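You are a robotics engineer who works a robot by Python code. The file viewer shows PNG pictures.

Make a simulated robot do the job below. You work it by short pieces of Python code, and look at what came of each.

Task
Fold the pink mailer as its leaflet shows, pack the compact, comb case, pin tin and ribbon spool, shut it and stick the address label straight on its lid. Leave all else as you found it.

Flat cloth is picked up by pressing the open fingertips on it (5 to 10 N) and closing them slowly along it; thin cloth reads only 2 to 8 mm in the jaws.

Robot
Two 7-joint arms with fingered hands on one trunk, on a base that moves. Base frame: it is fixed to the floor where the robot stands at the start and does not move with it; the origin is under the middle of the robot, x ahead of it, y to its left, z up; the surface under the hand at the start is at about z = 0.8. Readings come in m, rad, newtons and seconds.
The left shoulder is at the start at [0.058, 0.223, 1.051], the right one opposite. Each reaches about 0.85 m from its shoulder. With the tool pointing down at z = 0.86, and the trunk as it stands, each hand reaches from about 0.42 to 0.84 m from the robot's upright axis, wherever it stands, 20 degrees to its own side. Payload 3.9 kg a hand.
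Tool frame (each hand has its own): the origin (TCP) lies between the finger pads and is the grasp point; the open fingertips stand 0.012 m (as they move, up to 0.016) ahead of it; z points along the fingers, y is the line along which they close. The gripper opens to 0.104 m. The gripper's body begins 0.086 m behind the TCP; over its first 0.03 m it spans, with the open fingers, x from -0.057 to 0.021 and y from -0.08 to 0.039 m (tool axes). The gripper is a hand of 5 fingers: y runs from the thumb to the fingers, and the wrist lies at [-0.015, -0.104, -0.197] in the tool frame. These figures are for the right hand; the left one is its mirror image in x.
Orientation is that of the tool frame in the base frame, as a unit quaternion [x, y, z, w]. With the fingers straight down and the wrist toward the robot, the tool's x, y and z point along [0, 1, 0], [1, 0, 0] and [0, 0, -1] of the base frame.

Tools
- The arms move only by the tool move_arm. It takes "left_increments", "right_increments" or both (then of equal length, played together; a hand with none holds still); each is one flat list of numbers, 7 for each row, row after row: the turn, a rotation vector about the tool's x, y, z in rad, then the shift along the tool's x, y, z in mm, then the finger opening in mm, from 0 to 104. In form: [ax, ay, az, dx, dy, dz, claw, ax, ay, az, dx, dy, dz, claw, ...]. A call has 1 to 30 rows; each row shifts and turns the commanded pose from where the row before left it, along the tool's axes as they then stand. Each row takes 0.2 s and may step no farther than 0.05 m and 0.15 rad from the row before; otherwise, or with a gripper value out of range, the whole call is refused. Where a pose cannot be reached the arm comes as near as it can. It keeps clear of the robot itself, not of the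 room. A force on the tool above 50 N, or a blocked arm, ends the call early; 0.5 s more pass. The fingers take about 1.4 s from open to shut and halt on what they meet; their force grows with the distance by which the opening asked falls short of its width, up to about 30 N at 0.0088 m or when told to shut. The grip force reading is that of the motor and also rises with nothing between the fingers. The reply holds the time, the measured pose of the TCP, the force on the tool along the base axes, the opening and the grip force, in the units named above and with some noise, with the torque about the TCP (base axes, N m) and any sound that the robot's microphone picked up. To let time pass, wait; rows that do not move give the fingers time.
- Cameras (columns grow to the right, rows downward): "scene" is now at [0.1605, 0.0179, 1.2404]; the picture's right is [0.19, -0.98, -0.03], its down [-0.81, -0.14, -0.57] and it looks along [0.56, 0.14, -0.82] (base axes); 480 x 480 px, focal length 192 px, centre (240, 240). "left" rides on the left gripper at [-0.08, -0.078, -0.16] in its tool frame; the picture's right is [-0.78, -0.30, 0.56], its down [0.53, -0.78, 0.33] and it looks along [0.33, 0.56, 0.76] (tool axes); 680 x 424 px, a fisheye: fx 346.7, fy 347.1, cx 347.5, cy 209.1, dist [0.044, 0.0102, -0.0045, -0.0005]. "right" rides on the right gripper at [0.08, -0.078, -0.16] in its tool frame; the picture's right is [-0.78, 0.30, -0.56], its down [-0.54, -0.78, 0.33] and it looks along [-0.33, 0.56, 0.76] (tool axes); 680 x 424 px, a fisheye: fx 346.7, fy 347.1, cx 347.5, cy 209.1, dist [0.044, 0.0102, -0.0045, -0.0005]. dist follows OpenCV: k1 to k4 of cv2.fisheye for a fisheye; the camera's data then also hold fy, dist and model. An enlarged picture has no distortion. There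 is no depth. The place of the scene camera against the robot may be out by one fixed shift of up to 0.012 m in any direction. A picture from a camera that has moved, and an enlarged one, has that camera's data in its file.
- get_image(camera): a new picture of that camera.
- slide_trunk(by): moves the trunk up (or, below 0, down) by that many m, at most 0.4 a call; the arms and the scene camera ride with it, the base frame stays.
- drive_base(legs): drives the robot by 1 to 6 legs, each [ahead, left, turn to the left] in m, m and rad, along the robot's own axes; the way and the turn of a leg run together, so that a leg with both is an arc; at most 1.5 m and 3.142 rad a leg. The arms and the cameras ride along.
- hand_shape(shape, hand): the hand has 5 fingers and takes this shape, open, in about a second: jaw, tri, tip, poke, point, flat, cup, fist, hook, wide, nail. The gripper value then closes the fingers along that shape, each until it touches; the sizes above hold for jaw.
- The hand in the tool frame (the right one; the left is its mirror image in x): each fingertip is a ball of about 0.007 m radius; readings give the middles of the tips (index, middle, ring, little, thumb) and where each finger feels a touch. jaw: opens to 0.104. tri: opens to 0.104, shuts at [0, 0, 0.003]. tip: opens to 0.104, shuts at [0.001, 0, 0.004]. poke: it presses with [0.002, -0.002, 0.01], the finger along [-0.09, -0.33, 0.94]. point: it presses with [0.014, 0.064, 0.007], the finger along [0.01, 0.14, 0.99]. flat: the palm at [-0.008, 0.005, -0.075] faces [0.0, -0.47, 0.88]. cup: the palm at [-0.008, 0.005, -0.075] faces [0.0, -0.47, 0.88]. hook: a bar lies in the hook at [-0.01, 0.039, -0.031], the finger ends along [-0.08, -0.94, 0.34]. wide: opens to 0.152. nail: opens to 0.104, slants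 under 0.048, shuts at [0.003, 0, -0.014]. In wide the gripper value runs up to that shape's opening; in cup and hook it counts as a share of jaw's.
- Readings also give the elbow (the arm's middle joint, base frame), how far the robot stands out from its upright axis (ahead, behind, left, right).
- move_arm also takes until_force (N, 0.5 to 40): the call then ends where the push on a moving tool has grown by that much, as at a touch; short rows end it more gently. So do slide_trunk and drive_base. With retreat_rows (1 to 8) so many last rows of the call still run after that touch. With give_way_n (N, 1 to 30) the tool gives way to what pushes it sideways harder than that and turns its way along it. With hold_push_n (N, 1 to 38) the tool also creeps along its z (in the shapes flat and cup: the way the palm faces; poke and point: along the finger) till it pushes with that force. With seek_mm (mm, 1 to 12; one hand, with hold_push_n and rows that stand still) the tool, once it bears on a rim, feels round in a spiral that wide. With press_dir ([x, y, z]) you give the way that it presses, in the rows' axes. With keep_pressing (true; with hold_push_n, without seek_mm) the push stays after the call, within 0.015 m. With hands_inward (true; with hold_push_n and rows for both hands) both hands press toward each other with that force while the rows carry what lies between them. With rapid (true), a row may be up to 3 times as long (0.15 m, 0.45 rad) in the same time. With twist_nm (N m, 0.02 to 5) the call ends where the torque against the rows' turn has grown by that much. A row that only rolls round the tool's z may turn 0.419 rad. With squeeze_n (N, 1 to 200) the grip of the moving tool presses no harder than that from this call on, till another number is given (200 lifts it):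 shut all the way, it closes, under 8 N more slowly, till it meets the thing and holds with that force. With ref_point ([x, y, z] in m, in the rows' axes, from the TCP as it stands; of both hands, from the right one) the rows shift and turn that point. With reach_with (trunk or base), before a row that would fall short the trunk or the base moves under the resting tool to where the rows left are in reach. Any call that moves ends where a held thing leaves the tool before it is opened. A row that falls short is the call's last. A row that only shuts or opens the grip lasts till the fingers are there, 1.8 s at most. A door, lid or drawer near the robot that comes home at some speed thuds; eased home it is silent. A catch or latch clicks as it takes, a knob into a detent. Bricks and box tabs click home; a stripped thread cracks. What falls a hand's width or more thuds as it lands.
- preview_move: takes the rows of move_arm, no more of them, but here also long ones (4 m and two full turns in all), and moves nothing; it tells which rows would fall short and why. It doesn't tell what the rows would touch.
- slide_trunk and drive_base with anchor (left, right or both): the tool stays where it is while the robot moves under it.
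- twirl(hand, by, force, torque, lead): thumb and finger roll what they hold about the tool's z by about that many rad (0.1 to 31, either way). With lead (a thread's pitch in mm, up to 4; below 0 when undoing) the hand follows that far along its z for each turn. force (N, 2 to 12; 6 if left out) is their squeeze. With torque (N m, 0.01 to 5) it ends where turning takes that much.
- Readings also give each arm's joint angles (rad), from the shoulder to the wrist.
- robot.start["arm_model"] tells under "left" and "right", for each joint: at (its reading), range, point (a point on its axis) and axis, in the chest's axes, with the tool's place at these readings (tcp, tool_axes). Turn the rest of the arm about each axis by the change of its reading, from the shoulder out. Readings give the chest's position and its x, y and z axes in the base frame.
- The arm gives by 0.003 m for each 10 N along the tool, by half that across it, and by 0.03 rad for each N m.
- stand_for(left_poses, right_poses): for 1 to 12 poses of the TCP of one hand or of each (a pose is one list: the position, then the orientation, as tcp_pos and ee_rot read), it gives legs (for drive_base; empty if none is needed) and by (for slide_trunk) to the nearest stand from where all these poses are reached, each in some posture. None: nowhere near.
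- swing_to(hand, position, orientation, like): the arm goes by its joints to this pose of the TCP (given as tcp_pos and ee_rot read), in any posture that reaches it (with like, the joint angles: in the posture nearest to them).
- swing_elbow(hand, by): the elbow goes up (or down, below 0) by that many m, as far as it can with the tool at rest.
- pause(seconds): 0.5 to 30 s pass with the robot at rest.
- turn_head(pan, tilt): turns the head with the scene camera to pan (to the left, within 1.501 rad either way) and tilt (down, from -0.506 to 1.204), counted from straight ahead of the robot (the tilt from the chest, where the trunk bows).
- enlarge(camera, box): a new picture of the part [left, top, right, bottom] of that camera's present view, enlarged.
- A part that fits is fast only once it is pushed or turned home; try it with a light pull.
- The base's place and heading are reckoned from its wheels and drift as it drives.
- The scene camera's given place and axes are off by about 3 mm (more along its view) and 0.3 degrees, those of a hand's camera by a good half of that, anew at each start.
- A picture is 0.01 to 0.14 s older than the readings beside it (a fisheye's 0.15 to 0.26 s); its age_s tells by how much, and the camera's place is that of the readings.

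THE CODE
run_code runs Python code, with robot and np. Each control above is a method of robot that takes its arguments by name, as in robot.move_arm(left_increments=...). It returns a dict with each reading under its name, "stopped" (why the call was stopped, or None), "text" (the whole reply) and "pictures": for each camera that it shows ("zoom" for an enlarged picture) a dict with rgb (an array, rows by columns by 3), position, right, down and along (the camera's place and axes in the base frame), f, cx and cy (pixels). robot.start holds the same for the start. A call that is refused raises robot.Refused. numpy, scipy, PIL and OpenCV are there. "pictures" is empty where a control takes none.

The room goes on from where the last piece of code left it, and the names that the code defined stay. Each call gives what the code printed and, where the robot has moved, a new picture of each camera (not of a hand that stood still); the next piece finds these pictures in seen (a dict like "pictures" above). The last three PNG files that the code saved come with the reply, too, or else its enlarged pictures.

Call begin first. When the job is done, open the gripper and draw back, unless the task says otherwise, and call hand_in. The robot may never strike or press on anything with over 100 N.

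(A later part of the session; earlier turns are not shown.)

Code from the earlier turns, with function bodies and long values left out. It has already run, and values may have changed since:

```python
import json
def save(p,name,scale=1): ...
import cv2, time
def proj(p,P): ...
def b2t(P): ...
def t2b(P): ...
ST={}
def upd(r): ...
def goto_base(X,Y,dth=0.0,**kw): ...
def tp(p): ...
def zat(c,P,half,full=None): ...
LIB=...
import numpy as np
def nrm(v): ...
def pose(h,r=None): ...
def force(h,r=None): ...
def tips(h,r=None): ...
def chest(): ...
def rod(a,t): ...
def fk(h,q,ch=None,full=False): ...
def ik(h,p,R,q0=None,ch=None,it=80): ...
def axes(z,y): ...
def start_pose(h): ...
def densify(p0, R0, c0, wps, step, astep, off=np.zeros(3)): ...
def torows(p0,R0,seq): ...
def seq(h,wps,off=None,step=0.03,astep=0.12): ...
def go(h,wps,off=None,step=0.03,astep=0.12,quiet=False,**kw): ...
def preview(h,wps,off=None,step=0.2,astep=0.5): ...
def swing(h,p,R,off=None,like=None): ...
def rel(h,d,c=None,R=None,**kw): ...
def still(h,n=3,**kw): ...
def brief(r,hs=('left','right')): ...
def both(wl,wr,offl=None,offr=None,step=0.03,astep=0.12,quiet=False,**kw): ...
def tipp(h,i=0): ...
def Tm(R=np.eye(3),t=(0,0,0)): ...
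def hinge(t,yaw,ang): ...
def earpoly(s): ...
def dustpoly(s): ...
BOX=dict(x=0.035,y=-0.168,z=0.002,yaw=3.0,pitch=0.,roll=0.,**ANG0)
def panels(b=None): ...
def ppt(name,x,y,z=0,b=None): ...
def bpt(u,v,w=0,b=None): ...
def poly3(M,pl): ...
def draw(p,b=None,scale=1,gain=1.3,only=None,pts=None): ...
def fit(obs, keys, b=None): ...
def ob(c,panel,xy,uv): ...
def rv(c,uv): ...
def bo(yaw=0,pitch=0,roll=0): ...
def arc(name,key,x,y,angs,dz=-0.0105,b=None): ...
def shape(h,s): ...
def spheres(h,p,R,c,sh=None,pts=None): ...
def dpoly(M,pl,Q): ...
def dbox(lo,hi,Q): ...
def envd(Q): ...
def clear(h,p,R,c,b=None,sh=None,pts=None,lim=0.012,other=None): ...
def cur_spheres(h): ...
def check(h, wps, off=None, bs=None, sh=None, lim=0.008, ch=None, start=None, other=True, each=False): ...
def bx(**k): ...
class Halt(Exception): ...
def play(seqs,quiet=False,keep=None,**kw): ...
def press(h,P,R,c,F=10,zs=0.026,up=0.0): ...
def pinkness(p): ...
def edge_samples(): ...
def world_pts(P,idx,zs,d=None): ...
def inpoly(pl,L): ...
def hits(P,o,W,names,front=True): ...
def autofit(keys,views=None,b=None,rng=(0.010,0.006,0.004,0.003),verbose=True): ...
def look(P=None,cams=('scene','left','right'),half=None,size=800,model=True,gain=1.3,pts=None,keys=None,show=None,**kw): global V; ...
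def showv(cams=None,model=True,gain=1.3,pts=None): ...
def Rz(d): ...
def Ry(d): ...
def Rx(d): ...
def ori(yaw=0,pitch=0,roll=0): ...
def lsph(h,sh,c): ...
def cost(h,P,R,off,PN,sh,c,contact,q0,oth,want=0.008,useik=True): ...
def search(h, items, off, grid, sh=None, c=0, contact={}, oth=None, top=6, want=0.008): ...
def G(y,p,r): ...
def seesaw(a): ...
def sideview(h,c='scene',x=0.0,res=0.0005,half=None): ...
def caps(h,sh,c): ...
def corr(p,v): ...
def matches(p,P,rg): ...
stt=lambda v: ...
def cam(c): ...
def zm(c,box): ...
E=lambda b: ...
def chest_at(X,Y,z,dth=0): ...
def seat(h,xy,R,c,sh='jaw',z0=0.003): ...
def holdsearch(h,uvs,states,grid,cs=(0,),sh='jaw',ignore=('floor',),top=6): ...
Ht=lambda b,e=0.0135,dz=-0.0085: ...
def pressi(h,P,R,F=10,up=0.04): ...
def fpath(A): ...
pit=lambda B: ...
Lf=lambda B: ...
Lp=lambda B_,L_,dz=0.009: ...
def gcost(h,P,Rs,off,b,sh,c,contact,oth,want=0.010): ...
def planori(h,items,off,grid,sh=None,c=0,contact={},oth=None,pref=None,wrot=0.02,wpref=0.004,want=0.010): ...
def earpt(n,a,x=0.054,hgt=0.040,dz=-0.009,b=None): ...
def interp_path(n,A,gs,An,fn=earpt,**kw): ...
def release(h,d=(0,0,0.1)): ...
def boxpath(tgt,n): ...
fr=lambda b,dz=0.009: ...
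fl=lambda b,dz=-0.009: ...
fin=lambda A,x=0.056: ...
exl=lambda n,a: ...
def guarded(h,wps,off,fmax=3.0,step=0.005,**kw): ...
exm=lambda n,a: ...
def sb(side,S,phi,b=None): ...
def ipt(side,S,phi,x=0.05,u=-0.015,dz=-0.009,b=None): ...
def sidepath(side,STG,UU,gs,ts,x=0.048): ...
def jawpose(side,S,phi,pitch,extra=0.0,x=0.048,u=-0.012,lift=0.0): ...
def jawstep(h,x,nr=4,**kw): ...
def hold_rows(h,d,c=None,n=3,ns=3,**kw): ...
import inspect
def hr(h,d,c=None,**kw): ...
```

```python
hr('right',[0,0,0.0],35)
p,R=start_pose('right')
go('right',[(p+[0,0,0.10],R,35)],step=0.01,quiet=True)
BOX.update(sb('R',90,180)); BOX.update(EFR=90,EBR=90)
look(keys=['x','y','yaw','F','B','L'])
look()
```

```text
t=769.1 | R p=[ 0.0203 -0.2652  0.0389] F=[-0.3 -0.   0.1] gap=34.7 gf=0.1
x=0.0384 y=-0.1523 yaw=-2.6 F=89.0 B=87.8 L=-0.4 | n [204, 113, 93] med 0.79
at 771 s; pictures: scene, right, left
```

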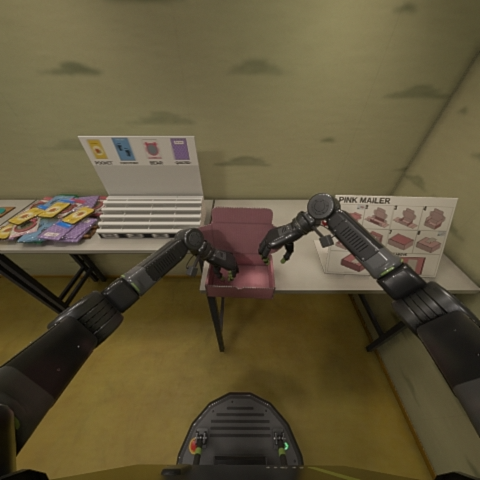

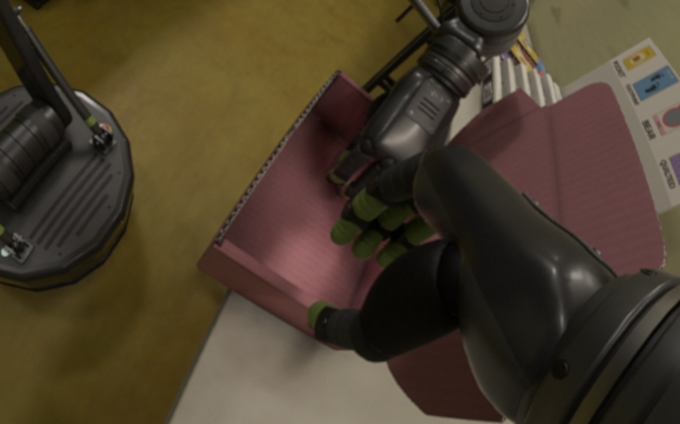

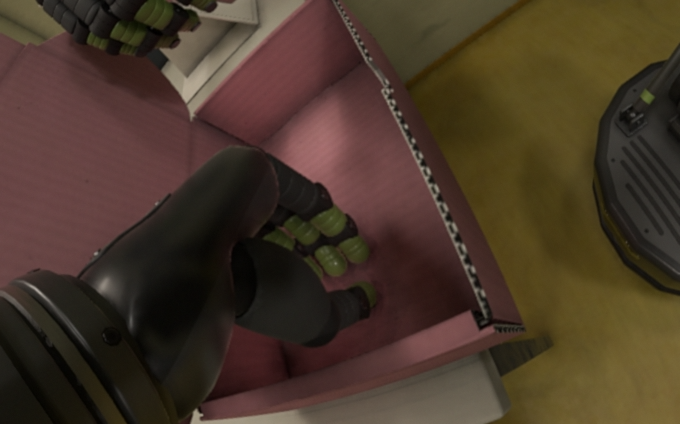

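View /workdir/runs/start0/a.png

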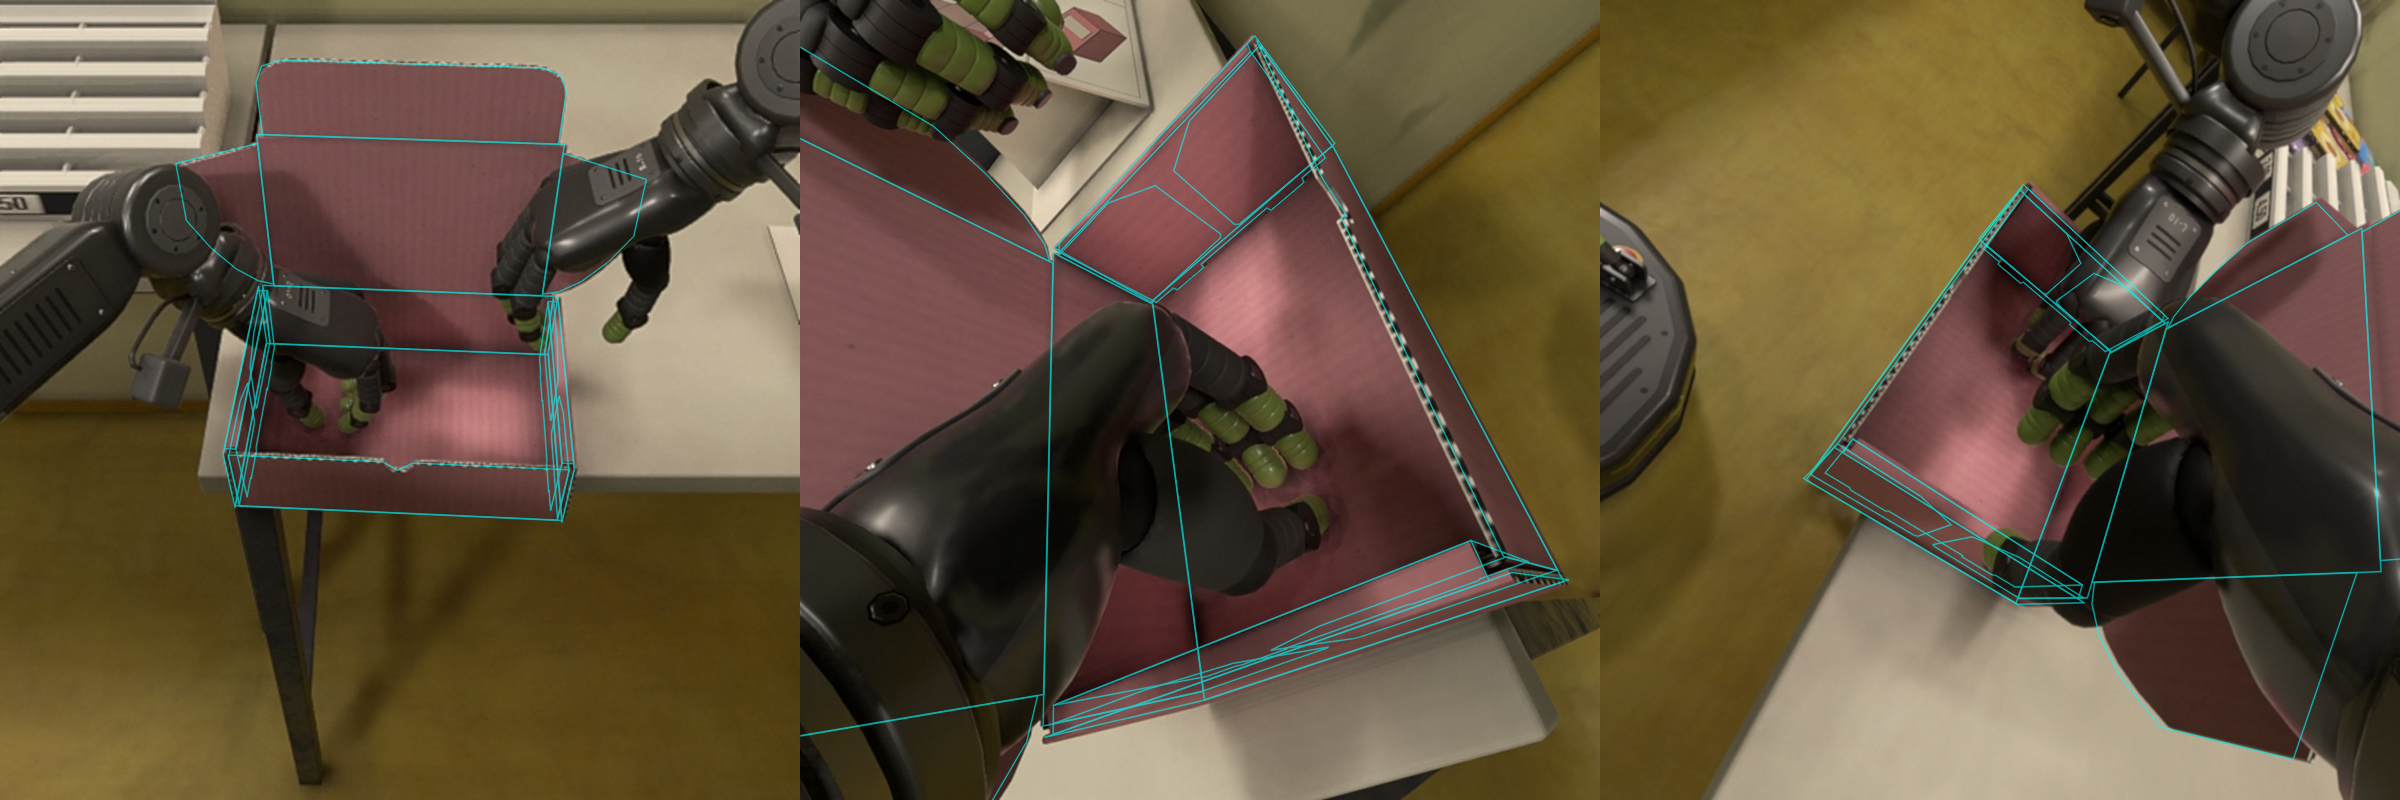

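```python
print(ST['stands out'])
release('left',(0,0.0,0.125))
look(keys=['x','y','yaw','F','B','L'])
Rg=bo(90,0); Pg=bpt(-0.012,-0.1135); Pg[2]=0.04
print(Pg)
check('right',[(Pg+[0,0,0.09],Rg,35),(Pg,Rg,35)])
go('right',[(Pg+[0,0,0.09],Rg,35),(Pg,Rg,35)],step=0.015)
r=go('right',[(None,None,0,1),(None,None,0,3)],squeeze_n=8,keep=True)
```

```text
[0.578, 0.342, 0.393, 0.449]
  off target left [ 0.0028 -0.0004  0.009 ] 0.006
x=0.0380 y=-0.1520 yaw=-2.5 F=89.2 B=88.0 L=-0.7 | n [217, 129, 102] med 0.87
[ 0.0211 -0.2649  0.04  ]
0 ok m0.65 
1 ok m0.71 
t=775.8 | R p=[ 0.0203 -0.2683  0.0396] F=[-0.9 -0.3 -0.8] gap=34.7 gf=0.1
t=778.0 | R p=[ 0.0201 -0.2683  0.0401] F=[-0.   0.   0.3] gap=4.6 gf=8.1 touch:I[ 0.014 -0.263  0.036],M[ 0.03  -0.265  0.037],L[ 0.063 -0.268  0.052],T[ 0.02  -0.274  0.037]
at 778 s; pictures: scene, right, left
```

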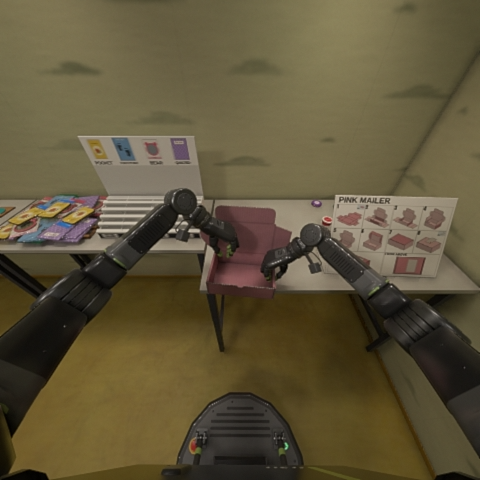

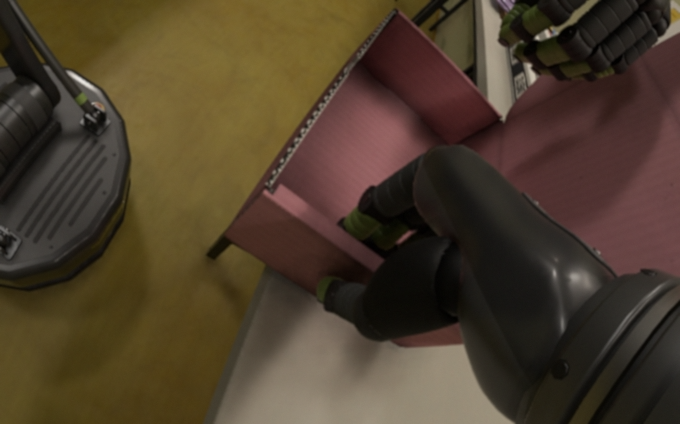

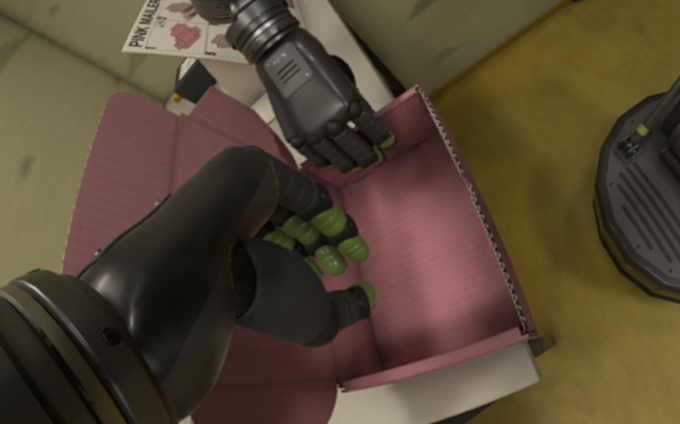

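```python
look(keys=['x','y','yaw'])
go('left',[([-0.03,0.0,0.19],bo(-70,10,0),35)],quiet=True)
p,R=start_pose('right')
dyaw=-BOX['yaw']; c0=np.array([BOX['x'],BOX['y'],0]); c1=np.array([0.092,-0.155,0])
p1=c1+Rz(dyaw)@(p-c0); R1=Rz(dyaw)@R
print(p1)
go('right',[(p+[0,0,0.001],R,0),(p1+[0,0,0.001],R1,0),(p1,R1,0,2)],step=0.008,keep=True)
BOX.update(x=0.092,y=-0.155,yaw=0)
look(keys=['x','y','yaw','F','B','L'])
```

```text
x=0.0440 y=-0.1571 yaw=-5.7 | n [215, 106, 122] med 0.90
[ 0.0794 -0.268   0.0396]
t=782.6 | R p=[ 0.0796 -0.264   0.0415] F=[ 0.6 -0.3 -0.5] gap=3.8 gf=8.2 touch:I[ 0.072 -0.259  0.037],M[ 0.09  -0.26   0.038],R[ 0.106 -0.261  0.041],T[ 0.08  -0.27   0.038]
x=0.0936 y=-0.1531 yaw=-0.7 F=88.2 B=86.8 L=0.8 | n [241, 184, 139] med 0.72
at 783 s; pictures: scene, right, left
```

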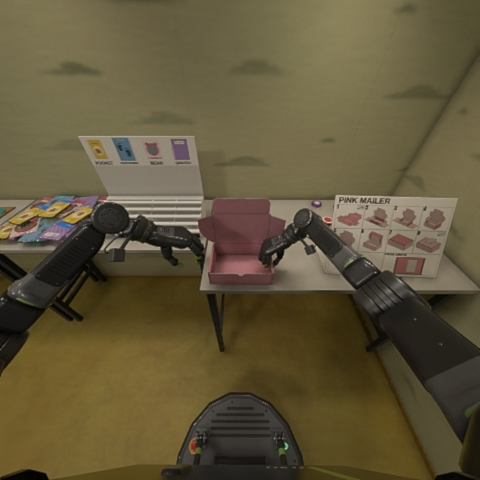

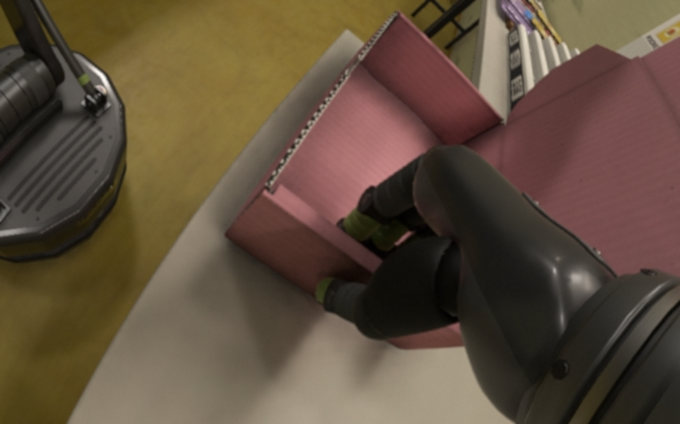

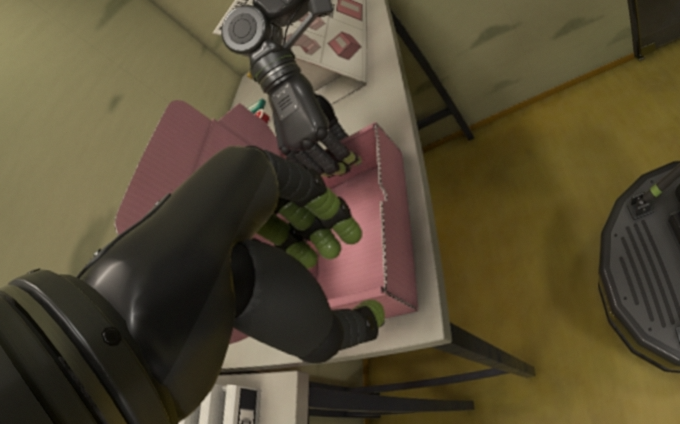

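```python
hr('right',[0,0,0],35)
p,R=start_pose('right')
go('right',[(p+[0,0,0.09],R,35),(p+[-0.08,-0.05,0.15],bo(70,10,0),35)],step=0.02,quiet=True)
look(keys=['x','y','yaw','F','B','L'])
za=zat('right',bpt(0,0.1,0.02),70); zb=zat('left',bpt(0,-0.1,0.02),70); zc=zat('scene',bpt(0,0,0.06),55)
save(za,'z0.png'); save(zb,'z1.png'); save(zc,'z2.png')
print(poly3(*panels(BOX)['DL']).round(4)); print(panels(BOX)['DL'][1].round(4) if hasattr(panels(BOX)['DL'][1],'round') else panels(BOX)['DL'][1]); print(np.round(panels(BOX)['T'][1],4))
```

```text
t=785.1 | R p=[ 0.0796 -0.264   0.041 ] F=[-0.2 -0.  -0.3] gap=36.5 gf=0.0
x=0.0941 y=-0.1525 yaw=-0.9 F=88.6 B=88.4 L=-1.3 | n [262, 220, 218] med 0.74
[[ 0.1727 -0.0487  0.0721]
 [ 0.1731 -0.0367  0.0751]
 [ 0.1739 -0.0207  0.087 ]
 [ 0.1753 -0.0038  0.108 ]
 [ 0.1769  0.0112  0.135 ]
 [ 0.1796  0.0112  0.1879]
 [ 0.1797 -0.0488  0.2079]]
[(0, -0.002), (0.012, -0.005), (0.028, -0.017), (0.045, -0.038), (0.06, -0.065), (0.06, -0.118), (0, -0.138)]
[[ 0.     -0.101 ]
 [ 0.0436 -0.101 ]
 [ 0.0566 -0.096 ]
 [ 0.0616 -0.083 ]
 [ 0.0616  0.083 ]
 [ 0.0566  0.096 ]
 [ 0.0436  0.101 ]
 [ 0.      0.101 ]]
at 788 s; pictures: scene, right, z0.png, z1.png, z2.png
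```

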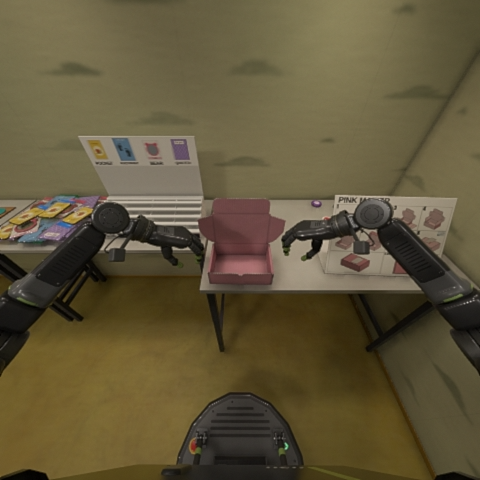

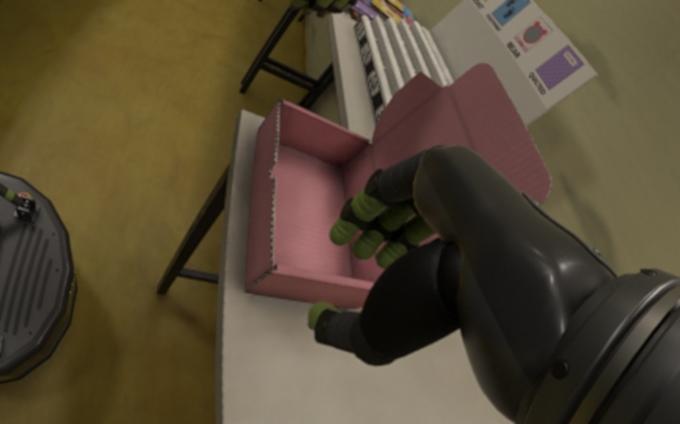

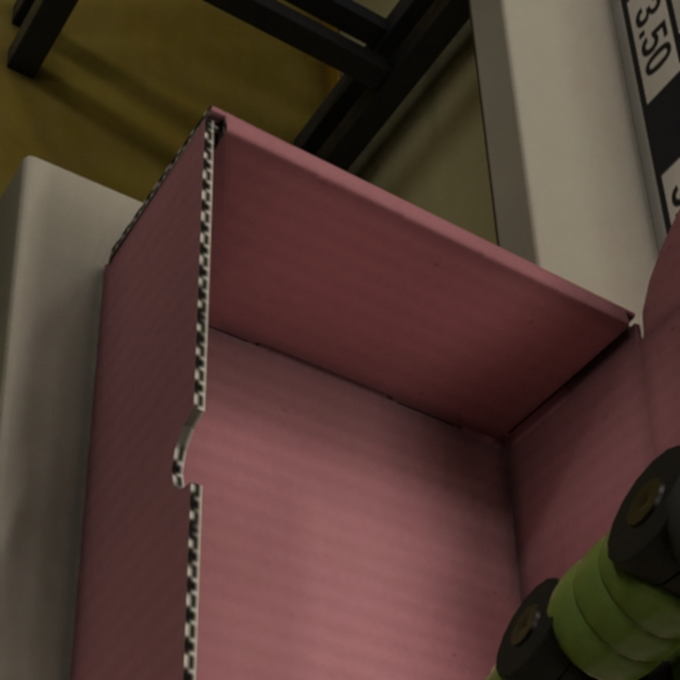

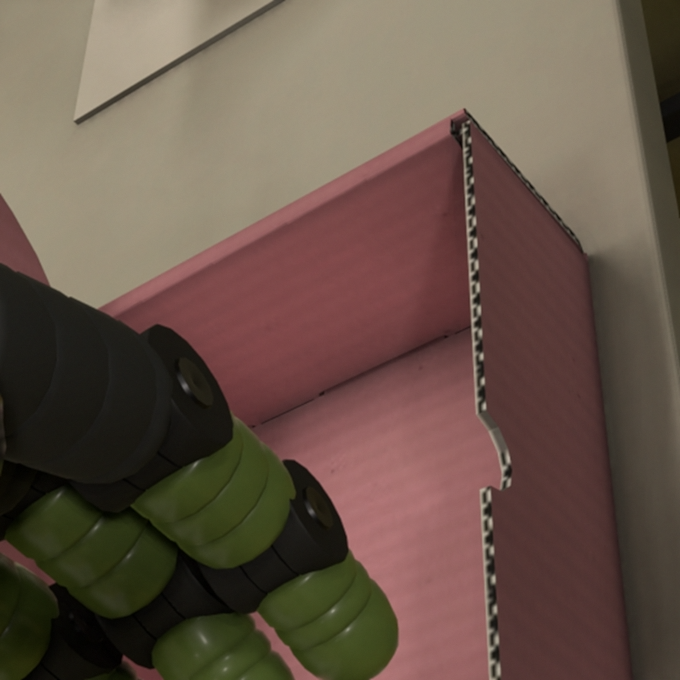

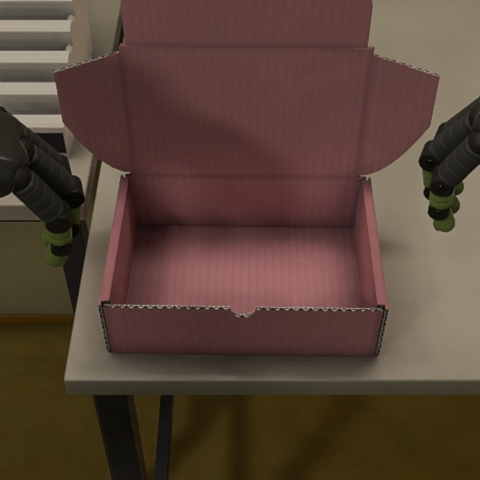

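```python
print(chest())
for P,g in [([-0.2,0.2,0.05],(-100,40,0)),([-0.2,0.15,0.1],(-110,30,0)),([-0.15,0.2,0.1],(-110,35,0)),([-0.2,0.2,0.1],(-90,35,0))]:
    print(P,g); check('left',[(P,ori(*g),35)]); print((ori(*g)@[0.33,0.56,0.76]).round(2))
```

```text
(array([-0.5056, -0.1504,  0.4261]), array([[ 0.9999,  0.0012,  0.0119],
       [-0.0012,  1.    , -0.0003],
       [-0.0119,  0.0002,  0.9999]]))
[-0.2, 0.2, 0.05] (-100, 40, 0)
0 ok m0.26 
[ 0.17 -0.96 -0.22]
[-0.2, 0.15, 0.1] (-110, 30, 0)
0 ok m0.38 
[ 0.01 -0.93 -0.38]
[-0.15, 0.2, 0.1] (-110, 35, 0)
0 ok m0.20 
[ 0.   -0.95 -0.3 ]
[-0.2, 0.2, 0.1] (-90, 35, 0)
0 ok m0.38 
[ 0.33 -0.89 -0.3 ]
at 788 s; pictures: none, as the robot has not moved
```

```python
wps=[([-0.12,0.08,0.17],ori(-85,20,0),35),([-0.2,0.17,0.08],ori(-115,35,0),35)]
check('left',wps)
go('left',wps)
pL=cam('left'); save(pL,'z0.png',2)
print(pL['position'],pL['along'])
```

```text
0 ok m0.63 
1 ok m0.27 
t=790.6 | L p=[-0.2012  0.1706  0.0795] F=[-0.5 -0.5  0.3] gap=35.8 gf=0.1
[-0.21    0.3474  0.1682] [-0.07   -0.9477 -0.3114]
at 791 s; pictures: scene, left, z0.png
```

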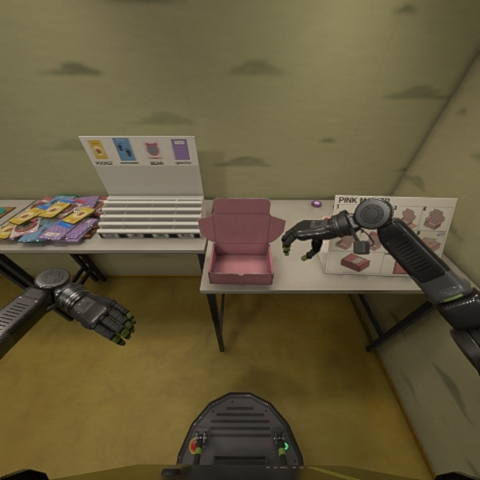

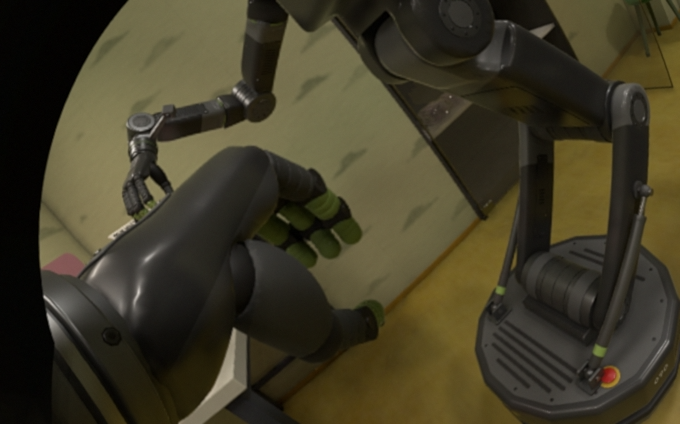

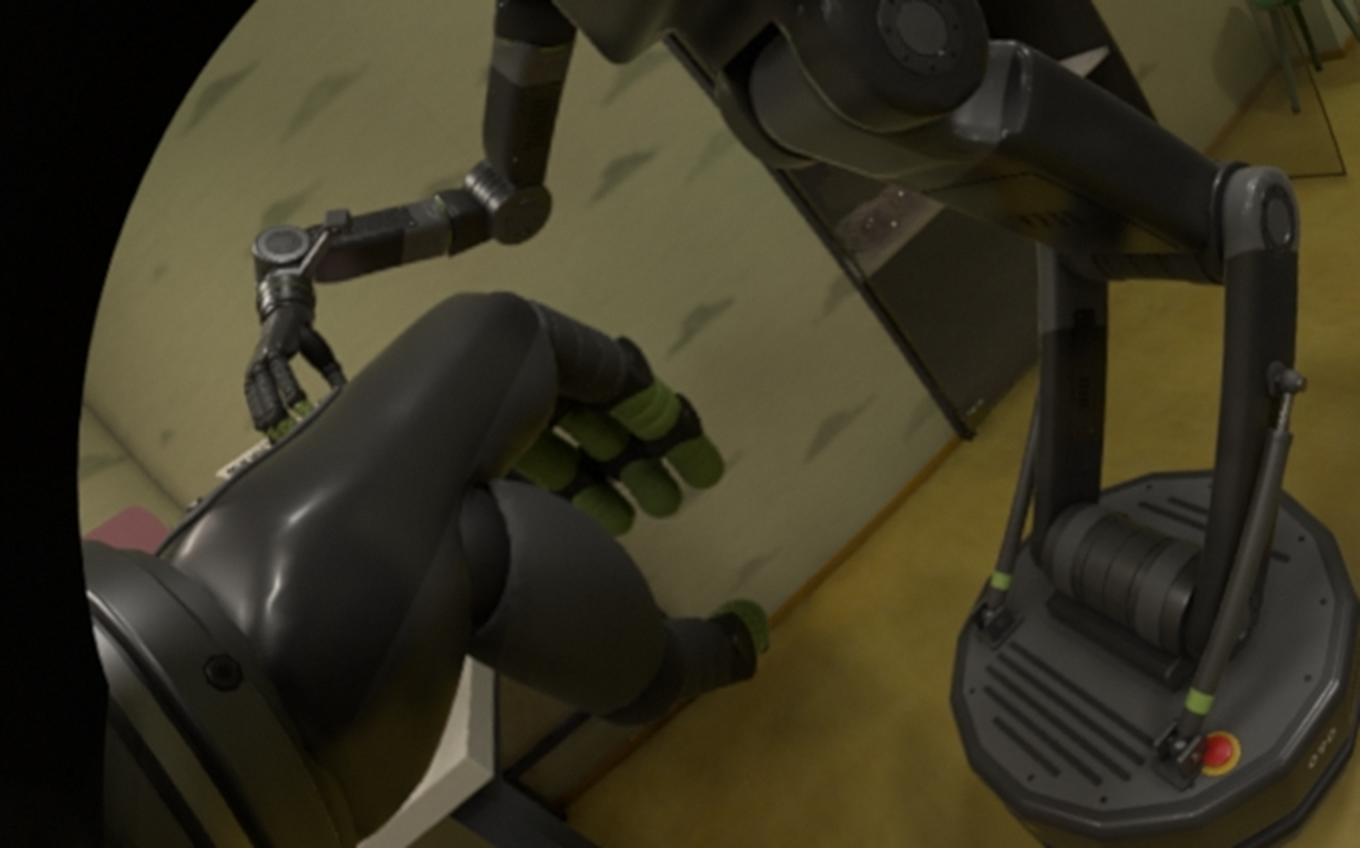

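```python
def planeview(p,Y,x0,x1,z0,z1,res=0.002,grid=0.1):
    xs=np.arange(x0,x1,res); zs=np.arange(z1,z0,-res); XX,ZZ=np.meshgrid(xs,zs)
    P=np.stack([XX.ravel(),np.full(XX.size,Y),ZZ.ravel()],1); uv=proj(p,P).astype(np.float32)
    im=cv2.remap(p['rgb'],uv[:,0].reshape(XX.shape),uv[:,1].reshape(XX.shape),cv2.INTER_LINEAR)
    im=np.clip(im*1.6,0,255).astype(np.uint8).copy()
    for x in np.arange(np.ceil(x0/grid)*grid,x1,grid):
        u=int((x-x0)/res); cv2.line(im,(u,0),(u,im.shape[0]),(0,255,255),1); cv2.putText(im,'%.1f'%x,(u+2,12),0,0.4,(255,255,0),1)
    for z in np.arange(np.ceil(z0/grid)*grid,z1,grid):
        v=int((z1-z)/res); cv2.line(im,(0,v),(im.shape[1],v),(0,255,255),1); cv2.putText(im,'%.1f'%z,(2,v-2),0,0.4,(255,255,0),1)
    return im
A=planeview(pL,-0.15,-0.95,0.1,-0.85,0.7)
go('left',[([-0.2,0.17,0.2],ori(-118,55,0),35)])
pL2=cam('left')
B=planeview(pL2,-0.15,-0.95,0.1,-0.85,0.7)
save(np.hstack([A,B]),'z0.png')
```

```text
t=792.1 | L p=[-0.2003  0.1671  0.2011] F=[ 0.2  0.  -0.7] gap=35.8 gf=0.0
at 792 s; pictures: scene, left, z0.png
```

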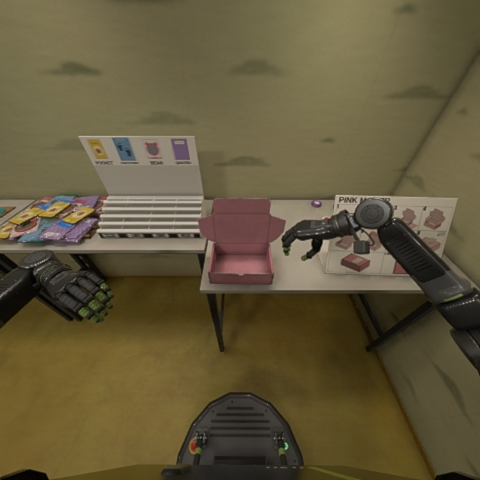

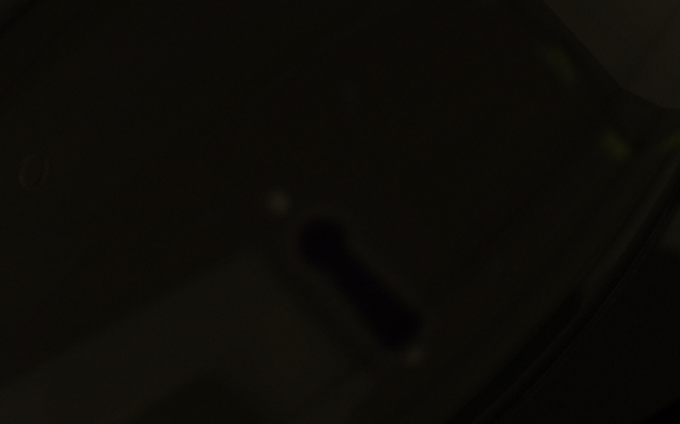

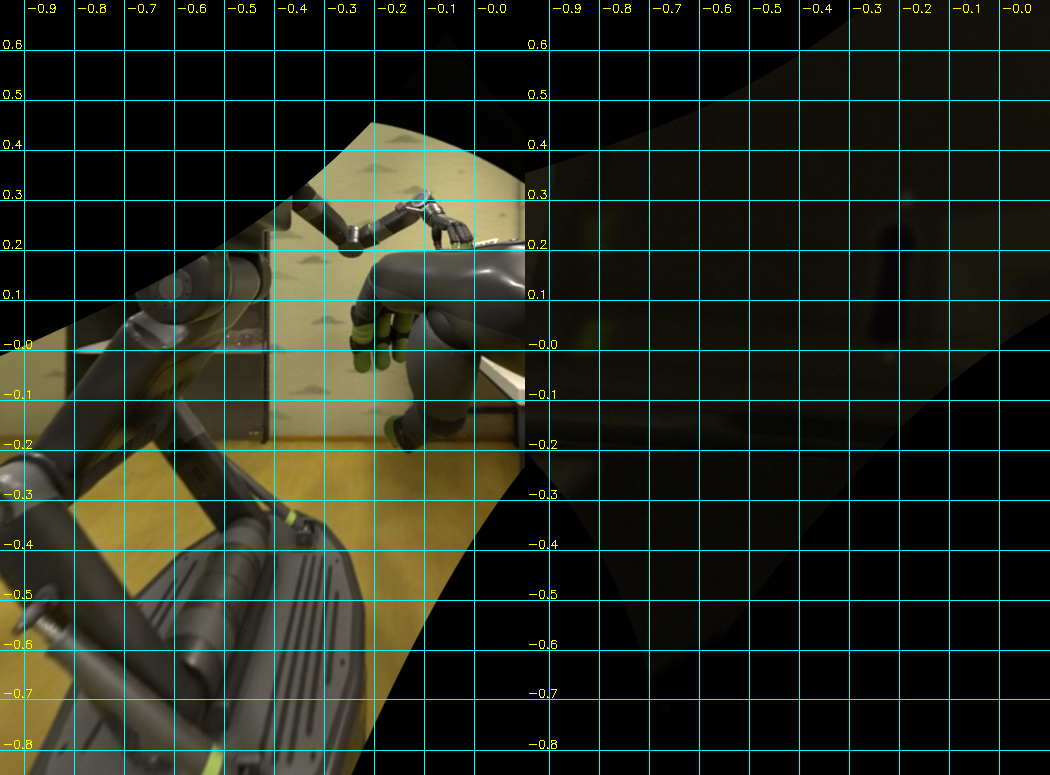

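```python
go('left',[([-0.15,0.1,0.17],ori(-85,20,0),35),([-0.05,0.03,0.2],ori(-60,10,0),35)])
am=robot.start['arm_model']['right']
print(json.dumps(am)[:2500])
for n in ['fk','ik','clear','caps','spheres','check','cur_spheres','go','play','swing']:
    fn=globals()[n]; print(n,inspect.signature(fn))
print(type(LIB), len(LIB) if hasattr(LIB,'__len__') else '')
```

```text
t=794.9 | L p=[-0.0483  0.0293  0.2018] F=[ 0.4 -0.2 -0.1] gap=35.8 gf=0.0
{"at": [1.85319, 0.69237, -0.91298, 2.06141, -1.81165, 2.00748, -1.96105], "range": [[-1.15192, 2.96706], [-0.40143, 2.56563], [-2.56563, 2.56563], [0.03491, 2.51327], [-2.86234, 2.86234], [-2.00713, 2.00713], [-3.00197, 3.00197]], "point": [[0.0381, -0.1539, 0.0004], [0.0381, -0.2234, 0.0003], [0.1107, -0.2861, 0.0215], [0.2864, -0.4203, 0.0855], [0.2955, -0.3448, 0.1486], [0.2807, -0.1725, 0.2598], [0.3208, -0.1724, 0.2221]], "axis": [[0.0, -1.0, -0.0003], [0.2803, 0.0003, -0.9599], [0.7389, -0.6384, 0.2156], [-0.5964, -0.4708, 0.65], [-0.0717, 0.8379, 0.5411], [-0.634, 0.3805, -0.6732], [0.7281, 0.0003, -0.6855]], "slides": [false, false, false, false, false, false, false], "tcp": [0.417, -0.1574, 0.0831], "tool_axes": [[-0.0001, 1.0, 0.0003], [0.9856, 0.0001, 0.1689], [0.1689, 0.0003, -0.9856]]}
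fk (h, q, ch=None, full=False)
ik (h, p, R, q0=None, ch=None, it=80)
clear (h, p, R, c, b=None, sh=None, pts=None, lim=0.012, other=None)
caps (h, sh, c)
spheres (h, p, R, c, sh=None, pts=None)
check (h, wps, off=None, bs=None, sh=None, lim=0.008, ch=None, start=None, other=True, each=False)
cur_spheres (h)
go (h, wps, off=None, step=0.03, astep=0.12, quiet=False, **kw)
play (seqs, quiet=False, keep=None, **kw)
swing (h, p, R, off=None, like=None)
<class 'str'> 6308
at 795 s; pictures: scene, left
```

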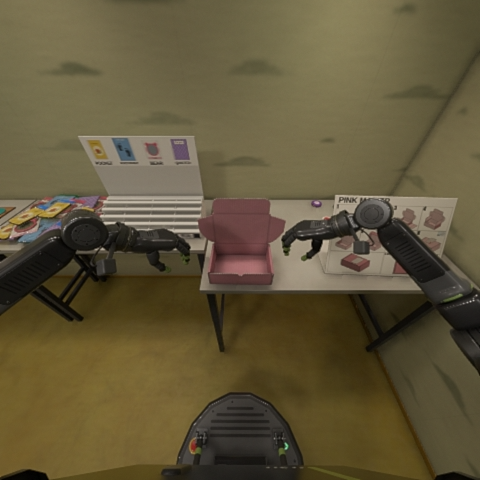

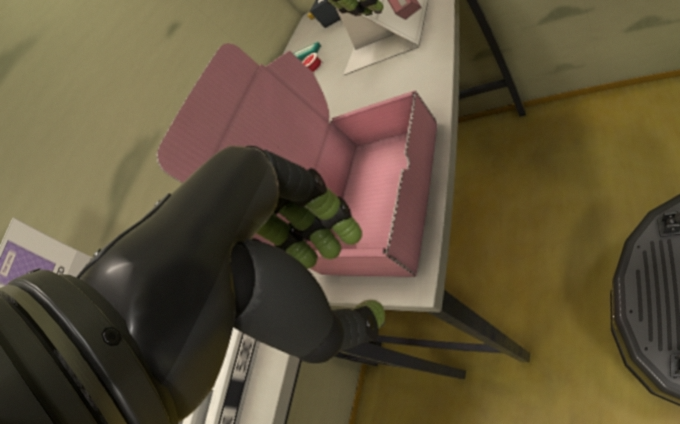

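```python
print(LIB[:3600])
for h in ('left','right'):
    p,R,pts=fk(h,ST[h+'_joint angles'],None,True)[:3]
    print(h,np.round(pts,3),p,pose(h)[0],b2t(np.array(ST[h+'_elbow'])),np.round(ST[h+'_joint angles'],2))
```

```text
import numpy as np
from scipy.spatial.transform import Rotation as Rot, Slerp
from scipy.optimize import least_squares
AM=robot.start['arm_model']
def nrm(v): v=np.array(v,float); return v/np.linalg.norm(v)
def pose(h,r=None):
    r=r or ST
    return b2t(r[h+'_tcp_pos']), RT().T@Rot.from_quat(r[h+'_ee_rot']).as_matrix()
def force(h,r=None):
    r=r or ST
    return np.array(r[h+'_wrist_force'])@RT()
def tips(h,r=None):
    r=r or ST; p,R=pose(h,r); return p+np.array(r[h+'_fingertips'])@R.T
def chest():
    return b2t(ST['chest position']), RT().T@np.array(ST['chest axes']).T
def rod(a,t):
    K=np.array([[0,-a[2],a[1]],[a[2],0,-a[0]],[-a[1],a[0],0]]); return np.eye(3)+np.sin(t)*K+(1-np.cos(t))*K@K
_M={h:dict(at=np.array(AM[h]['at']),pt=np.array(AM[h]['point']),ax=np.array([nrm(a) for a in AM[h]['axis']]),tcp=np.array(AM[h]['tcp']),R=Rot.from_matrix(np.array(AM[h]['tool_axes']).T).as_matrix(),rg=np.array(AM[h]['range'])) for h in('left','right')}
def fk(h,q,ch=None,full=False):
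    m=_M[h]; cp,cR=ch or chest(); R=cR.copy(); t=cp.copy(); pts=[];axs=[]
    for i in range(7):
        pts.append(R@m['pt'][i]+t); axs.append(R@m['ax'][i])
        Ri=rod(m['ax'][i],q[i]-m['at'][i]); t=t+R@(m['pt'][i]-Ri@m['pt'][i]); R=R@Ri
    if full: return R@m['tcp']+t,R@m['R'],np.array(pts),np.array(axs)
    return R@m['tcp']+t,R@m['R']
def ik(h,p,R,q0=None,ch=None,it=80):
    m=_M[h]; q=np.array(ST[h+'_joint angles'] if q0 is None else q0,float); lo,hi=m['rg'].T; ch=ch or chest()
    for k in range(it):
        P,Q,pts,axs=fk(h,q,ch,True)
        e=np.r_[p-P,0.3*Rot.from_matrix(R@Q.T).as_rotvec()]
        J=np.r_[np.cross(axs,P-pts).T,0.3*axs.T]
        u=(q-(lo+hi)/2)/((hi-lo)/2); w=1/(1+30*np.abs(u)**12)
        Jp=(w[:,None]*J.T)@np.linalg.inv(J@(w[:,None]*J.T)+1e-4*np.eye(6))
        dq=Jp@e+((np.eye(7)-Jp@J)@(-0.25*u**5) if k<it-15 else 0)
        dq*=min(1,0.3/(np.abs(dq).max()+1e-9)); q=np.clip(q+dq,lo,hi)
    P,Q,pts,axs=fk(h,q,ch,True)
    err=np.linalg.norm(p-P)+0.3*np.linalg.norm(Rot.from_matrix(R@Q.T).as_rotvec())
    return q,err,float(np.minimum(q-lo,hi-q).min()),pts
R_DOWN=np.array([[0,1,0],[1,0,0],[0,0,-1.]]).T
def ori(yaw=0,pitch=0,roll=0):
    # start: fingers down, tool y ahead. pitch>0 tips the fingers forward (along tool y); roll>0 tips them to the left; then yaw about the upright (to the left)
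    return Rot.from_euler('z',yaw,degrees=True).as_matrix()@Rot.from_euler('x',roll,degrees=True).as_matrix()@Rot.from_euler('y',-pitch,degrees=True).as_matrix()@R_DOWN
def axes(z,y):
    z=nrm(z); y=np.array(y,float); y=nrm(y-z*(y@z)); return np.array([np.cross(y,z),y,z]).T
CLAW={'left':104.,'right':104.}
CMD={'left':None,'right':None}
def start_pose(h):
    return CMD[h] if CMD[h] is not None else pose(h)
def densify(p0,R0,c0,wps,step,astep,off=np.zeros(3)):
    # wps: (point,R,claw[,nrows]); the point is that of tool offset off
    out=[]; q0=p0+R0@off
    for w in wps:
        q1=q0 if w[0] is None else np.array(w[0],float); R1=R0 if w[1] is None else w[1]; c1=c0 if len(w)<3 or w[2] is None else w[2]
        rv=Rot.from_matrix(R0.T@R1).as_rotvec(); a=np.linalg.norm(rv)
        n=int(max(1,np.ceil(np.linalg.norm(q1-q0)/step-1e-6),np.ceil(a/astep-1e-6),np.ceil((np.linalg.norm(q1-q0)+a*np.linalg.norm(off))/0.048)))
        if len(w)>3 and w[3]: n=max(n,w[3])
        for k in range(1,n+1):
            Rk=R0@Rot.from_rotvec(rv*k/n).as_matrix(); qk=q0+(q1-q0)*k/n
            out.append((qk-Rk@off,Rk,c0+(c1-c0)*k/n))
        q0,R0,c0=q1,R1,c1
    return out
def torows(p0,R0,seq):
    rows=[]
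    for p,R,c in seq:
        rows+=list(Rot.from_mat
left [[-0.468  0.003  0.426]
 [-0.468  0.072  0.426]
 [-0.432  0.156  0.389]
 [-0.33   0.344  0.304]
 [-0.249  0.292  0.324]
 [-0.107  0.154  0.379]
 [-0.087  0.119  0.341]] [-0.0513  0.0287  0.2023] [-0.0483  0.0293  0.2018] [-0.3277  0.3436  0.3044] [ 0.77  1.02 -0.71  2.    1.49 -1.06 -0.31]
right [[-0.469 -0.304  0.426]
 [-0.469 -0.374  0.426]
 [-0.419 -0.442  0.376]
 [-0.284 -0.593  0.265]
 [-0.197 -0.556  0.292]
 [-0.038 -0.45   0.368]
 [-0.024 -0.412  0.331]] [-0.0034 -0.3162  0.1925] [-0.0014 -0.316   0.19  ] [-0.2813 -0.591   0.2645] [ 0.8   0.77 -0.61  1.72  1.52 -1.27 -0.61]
at 795 s; pictures: none, as the robot has not moved
```

```python
QR_WORK=np.array(ST['right_joint angles']); PR_WORK=pose('right')
for q in ([0,0.2,0,0.3,0,0,0],[-0.2,0.2,0,0.6,0,0,0],[-0.2,0.2,0,0.6,1.0,-0.3,0],[-0.3,0.2,0,0.7,1.5,-0.4,-0.3],[-0.3,0.2,0,0.7,0.5,-0.4,-0.3]):
    p,R,pts,axs=fk('right',q,None,True); N,Q,Rr=spheres('right',p,R,35,'jaw',pts)
    print(q,p.round(3),'elbow',pts[3].round(3),'z',R[:,2].round(2),'y',R[:,1].round(2),'ext',(Q-Rr[:,None]).min(0).round(3),(Q+Rr[:,None]).max(0).round(3))
```

```text
[0, 0.2, 0, 0.3, 0, 0, 0] [-0.356 -0.527 -0.405] elbow [-0.452 -0.439  0.105] z [-0.35 -0.19 -0.92] y [ 0.94 -0.07 -0.34] ext [-0.524 -0.576 -0.426] [-0.288 -0.319  0.481]
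[-0.2, 0.2, 0, 0.6, 0, 0, 0] [-0.368 -0.516 -0.391] elbow [-0.516 -0.439  0.108] z [-0.25 -0.2  -0.95] y [ 0.97 -0.01 -0.25] ext [-0.571 -0.563 -0.409] [-0.301 -0.319  0.481]
[-0.2, 0.2, 0, 0.6, 1.0, -0.3, 0] [-0.384 -0.439 -0.389] elbow [-0.516 -0.439  0.108] z [-0.21  0.52 -0.83] y [ 0.62 -0.58 -0.53] ext [-0.571 -0.539 -0.415] [-0.313 -0.319  0.481]
[-0.3, 0.2, 0, 0.7, 1.5, -0.4, -0.3] [-0.389 -0.398 -0.364] elbow [-0.548 -0.439  0.114] z [-0.07  0.7  -0.71] y [ 0.6  -0.54 -0.59] ext [-0.603 -0.534 -0.397] [-0.337 -0.319  0.481]
[-0.3, 0.2, 0, 0.7, 0.5, -0.4, -0.3] [-0.478 -0.469 -0.39 ] elbow [-0.548 -0.439  0.114] z [-0.58  0.06 -0.81] y [ 0.81 -0.08 -0.58] ext [-0.603 -0.534 -0.415] [-0.393 -0.319  0.481]
at 795 s; pictures: none, as the robot has not moved
```

```python
def jpath(h,qs,n=8):
    out=[]
    for a,b in zip(qs[:-1],qs[1:]):
        for t in np.linspace(0,1,n+1)[1:]: out.append(np.array(a)+(np.array(b)-np.array(a))*t)
    return out
def jcheck(h,qs,ch=None,c=35,lim=0.04):
    worst={}
    for q in qs:
        p,R,pts,axs=fk(h,q,ch,True)
        for k,v in clear(h,p,R,c,None,None,pts,lim,None).items(): worst[k]=min(worst.get(k,9),v)
    print(' '.join('%s=%.0f'%(k,1000*v) for k,v in sorted(worst.items(),key=lambda x:x[1])) or 'clear')
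Q_HANG=np.array([-0.45,0.28,0,0.8,1.0,-0.3,0.0])
qmid=np.array([0.0,0.7,-0.4,1.9,1.4,-1.0,-0.4])
qs=jpath('right',[ST['right_joint angles'],qmid,Q_HANG])
jcheck('right',qs)
for q in qs[1::2]: print(fk('right',q)[0].round(3))
```

```text
clear
[-0.038 -0.302  0.135]
[-0.08  -0.29   0.084]
[-0.127 -0.281  0.041]
[-0.178 -0.274  0.006]
[-0.157 -0.329 -0.095]
[-0.2   -0.396 -0.207]
[-0.313 -0.454 -0.306]
[-0.485 -0.485 -0.368]
at 795 s; pictures: none, as the robot has not moved
```

```python
wps=[(*fk('right',q),35) for q in qs]
go('right',wps,squeeze_n=200)
print(np.round(ST['right_joint angles'],2), b2t(np.array(ST['right_elbow'])))
N,Q,Rr=cur_spheres('right'); print((Q-Rr[:,None]).min(0).round(3),(Q+Rr[:,None]).max(0).round(3))
print(ST['stands out'])
```

```text
t=804.8 | R p=[-0.4868 -0.4847 -0.3692] F=[0.2 0.4 1.1] gap=36.5 gf=0.0
[-0.42  0.42 -0.37  0.8   1.02 -0.16  0.34] [-0.5757 -0.4992  0.1438]
[-0.634 -0.582 -0.394] [-0.407 -0.318  0.481]
[0.496, 0.343, 0.575, 0.428]
at 805 s; pictures: scene, right
```

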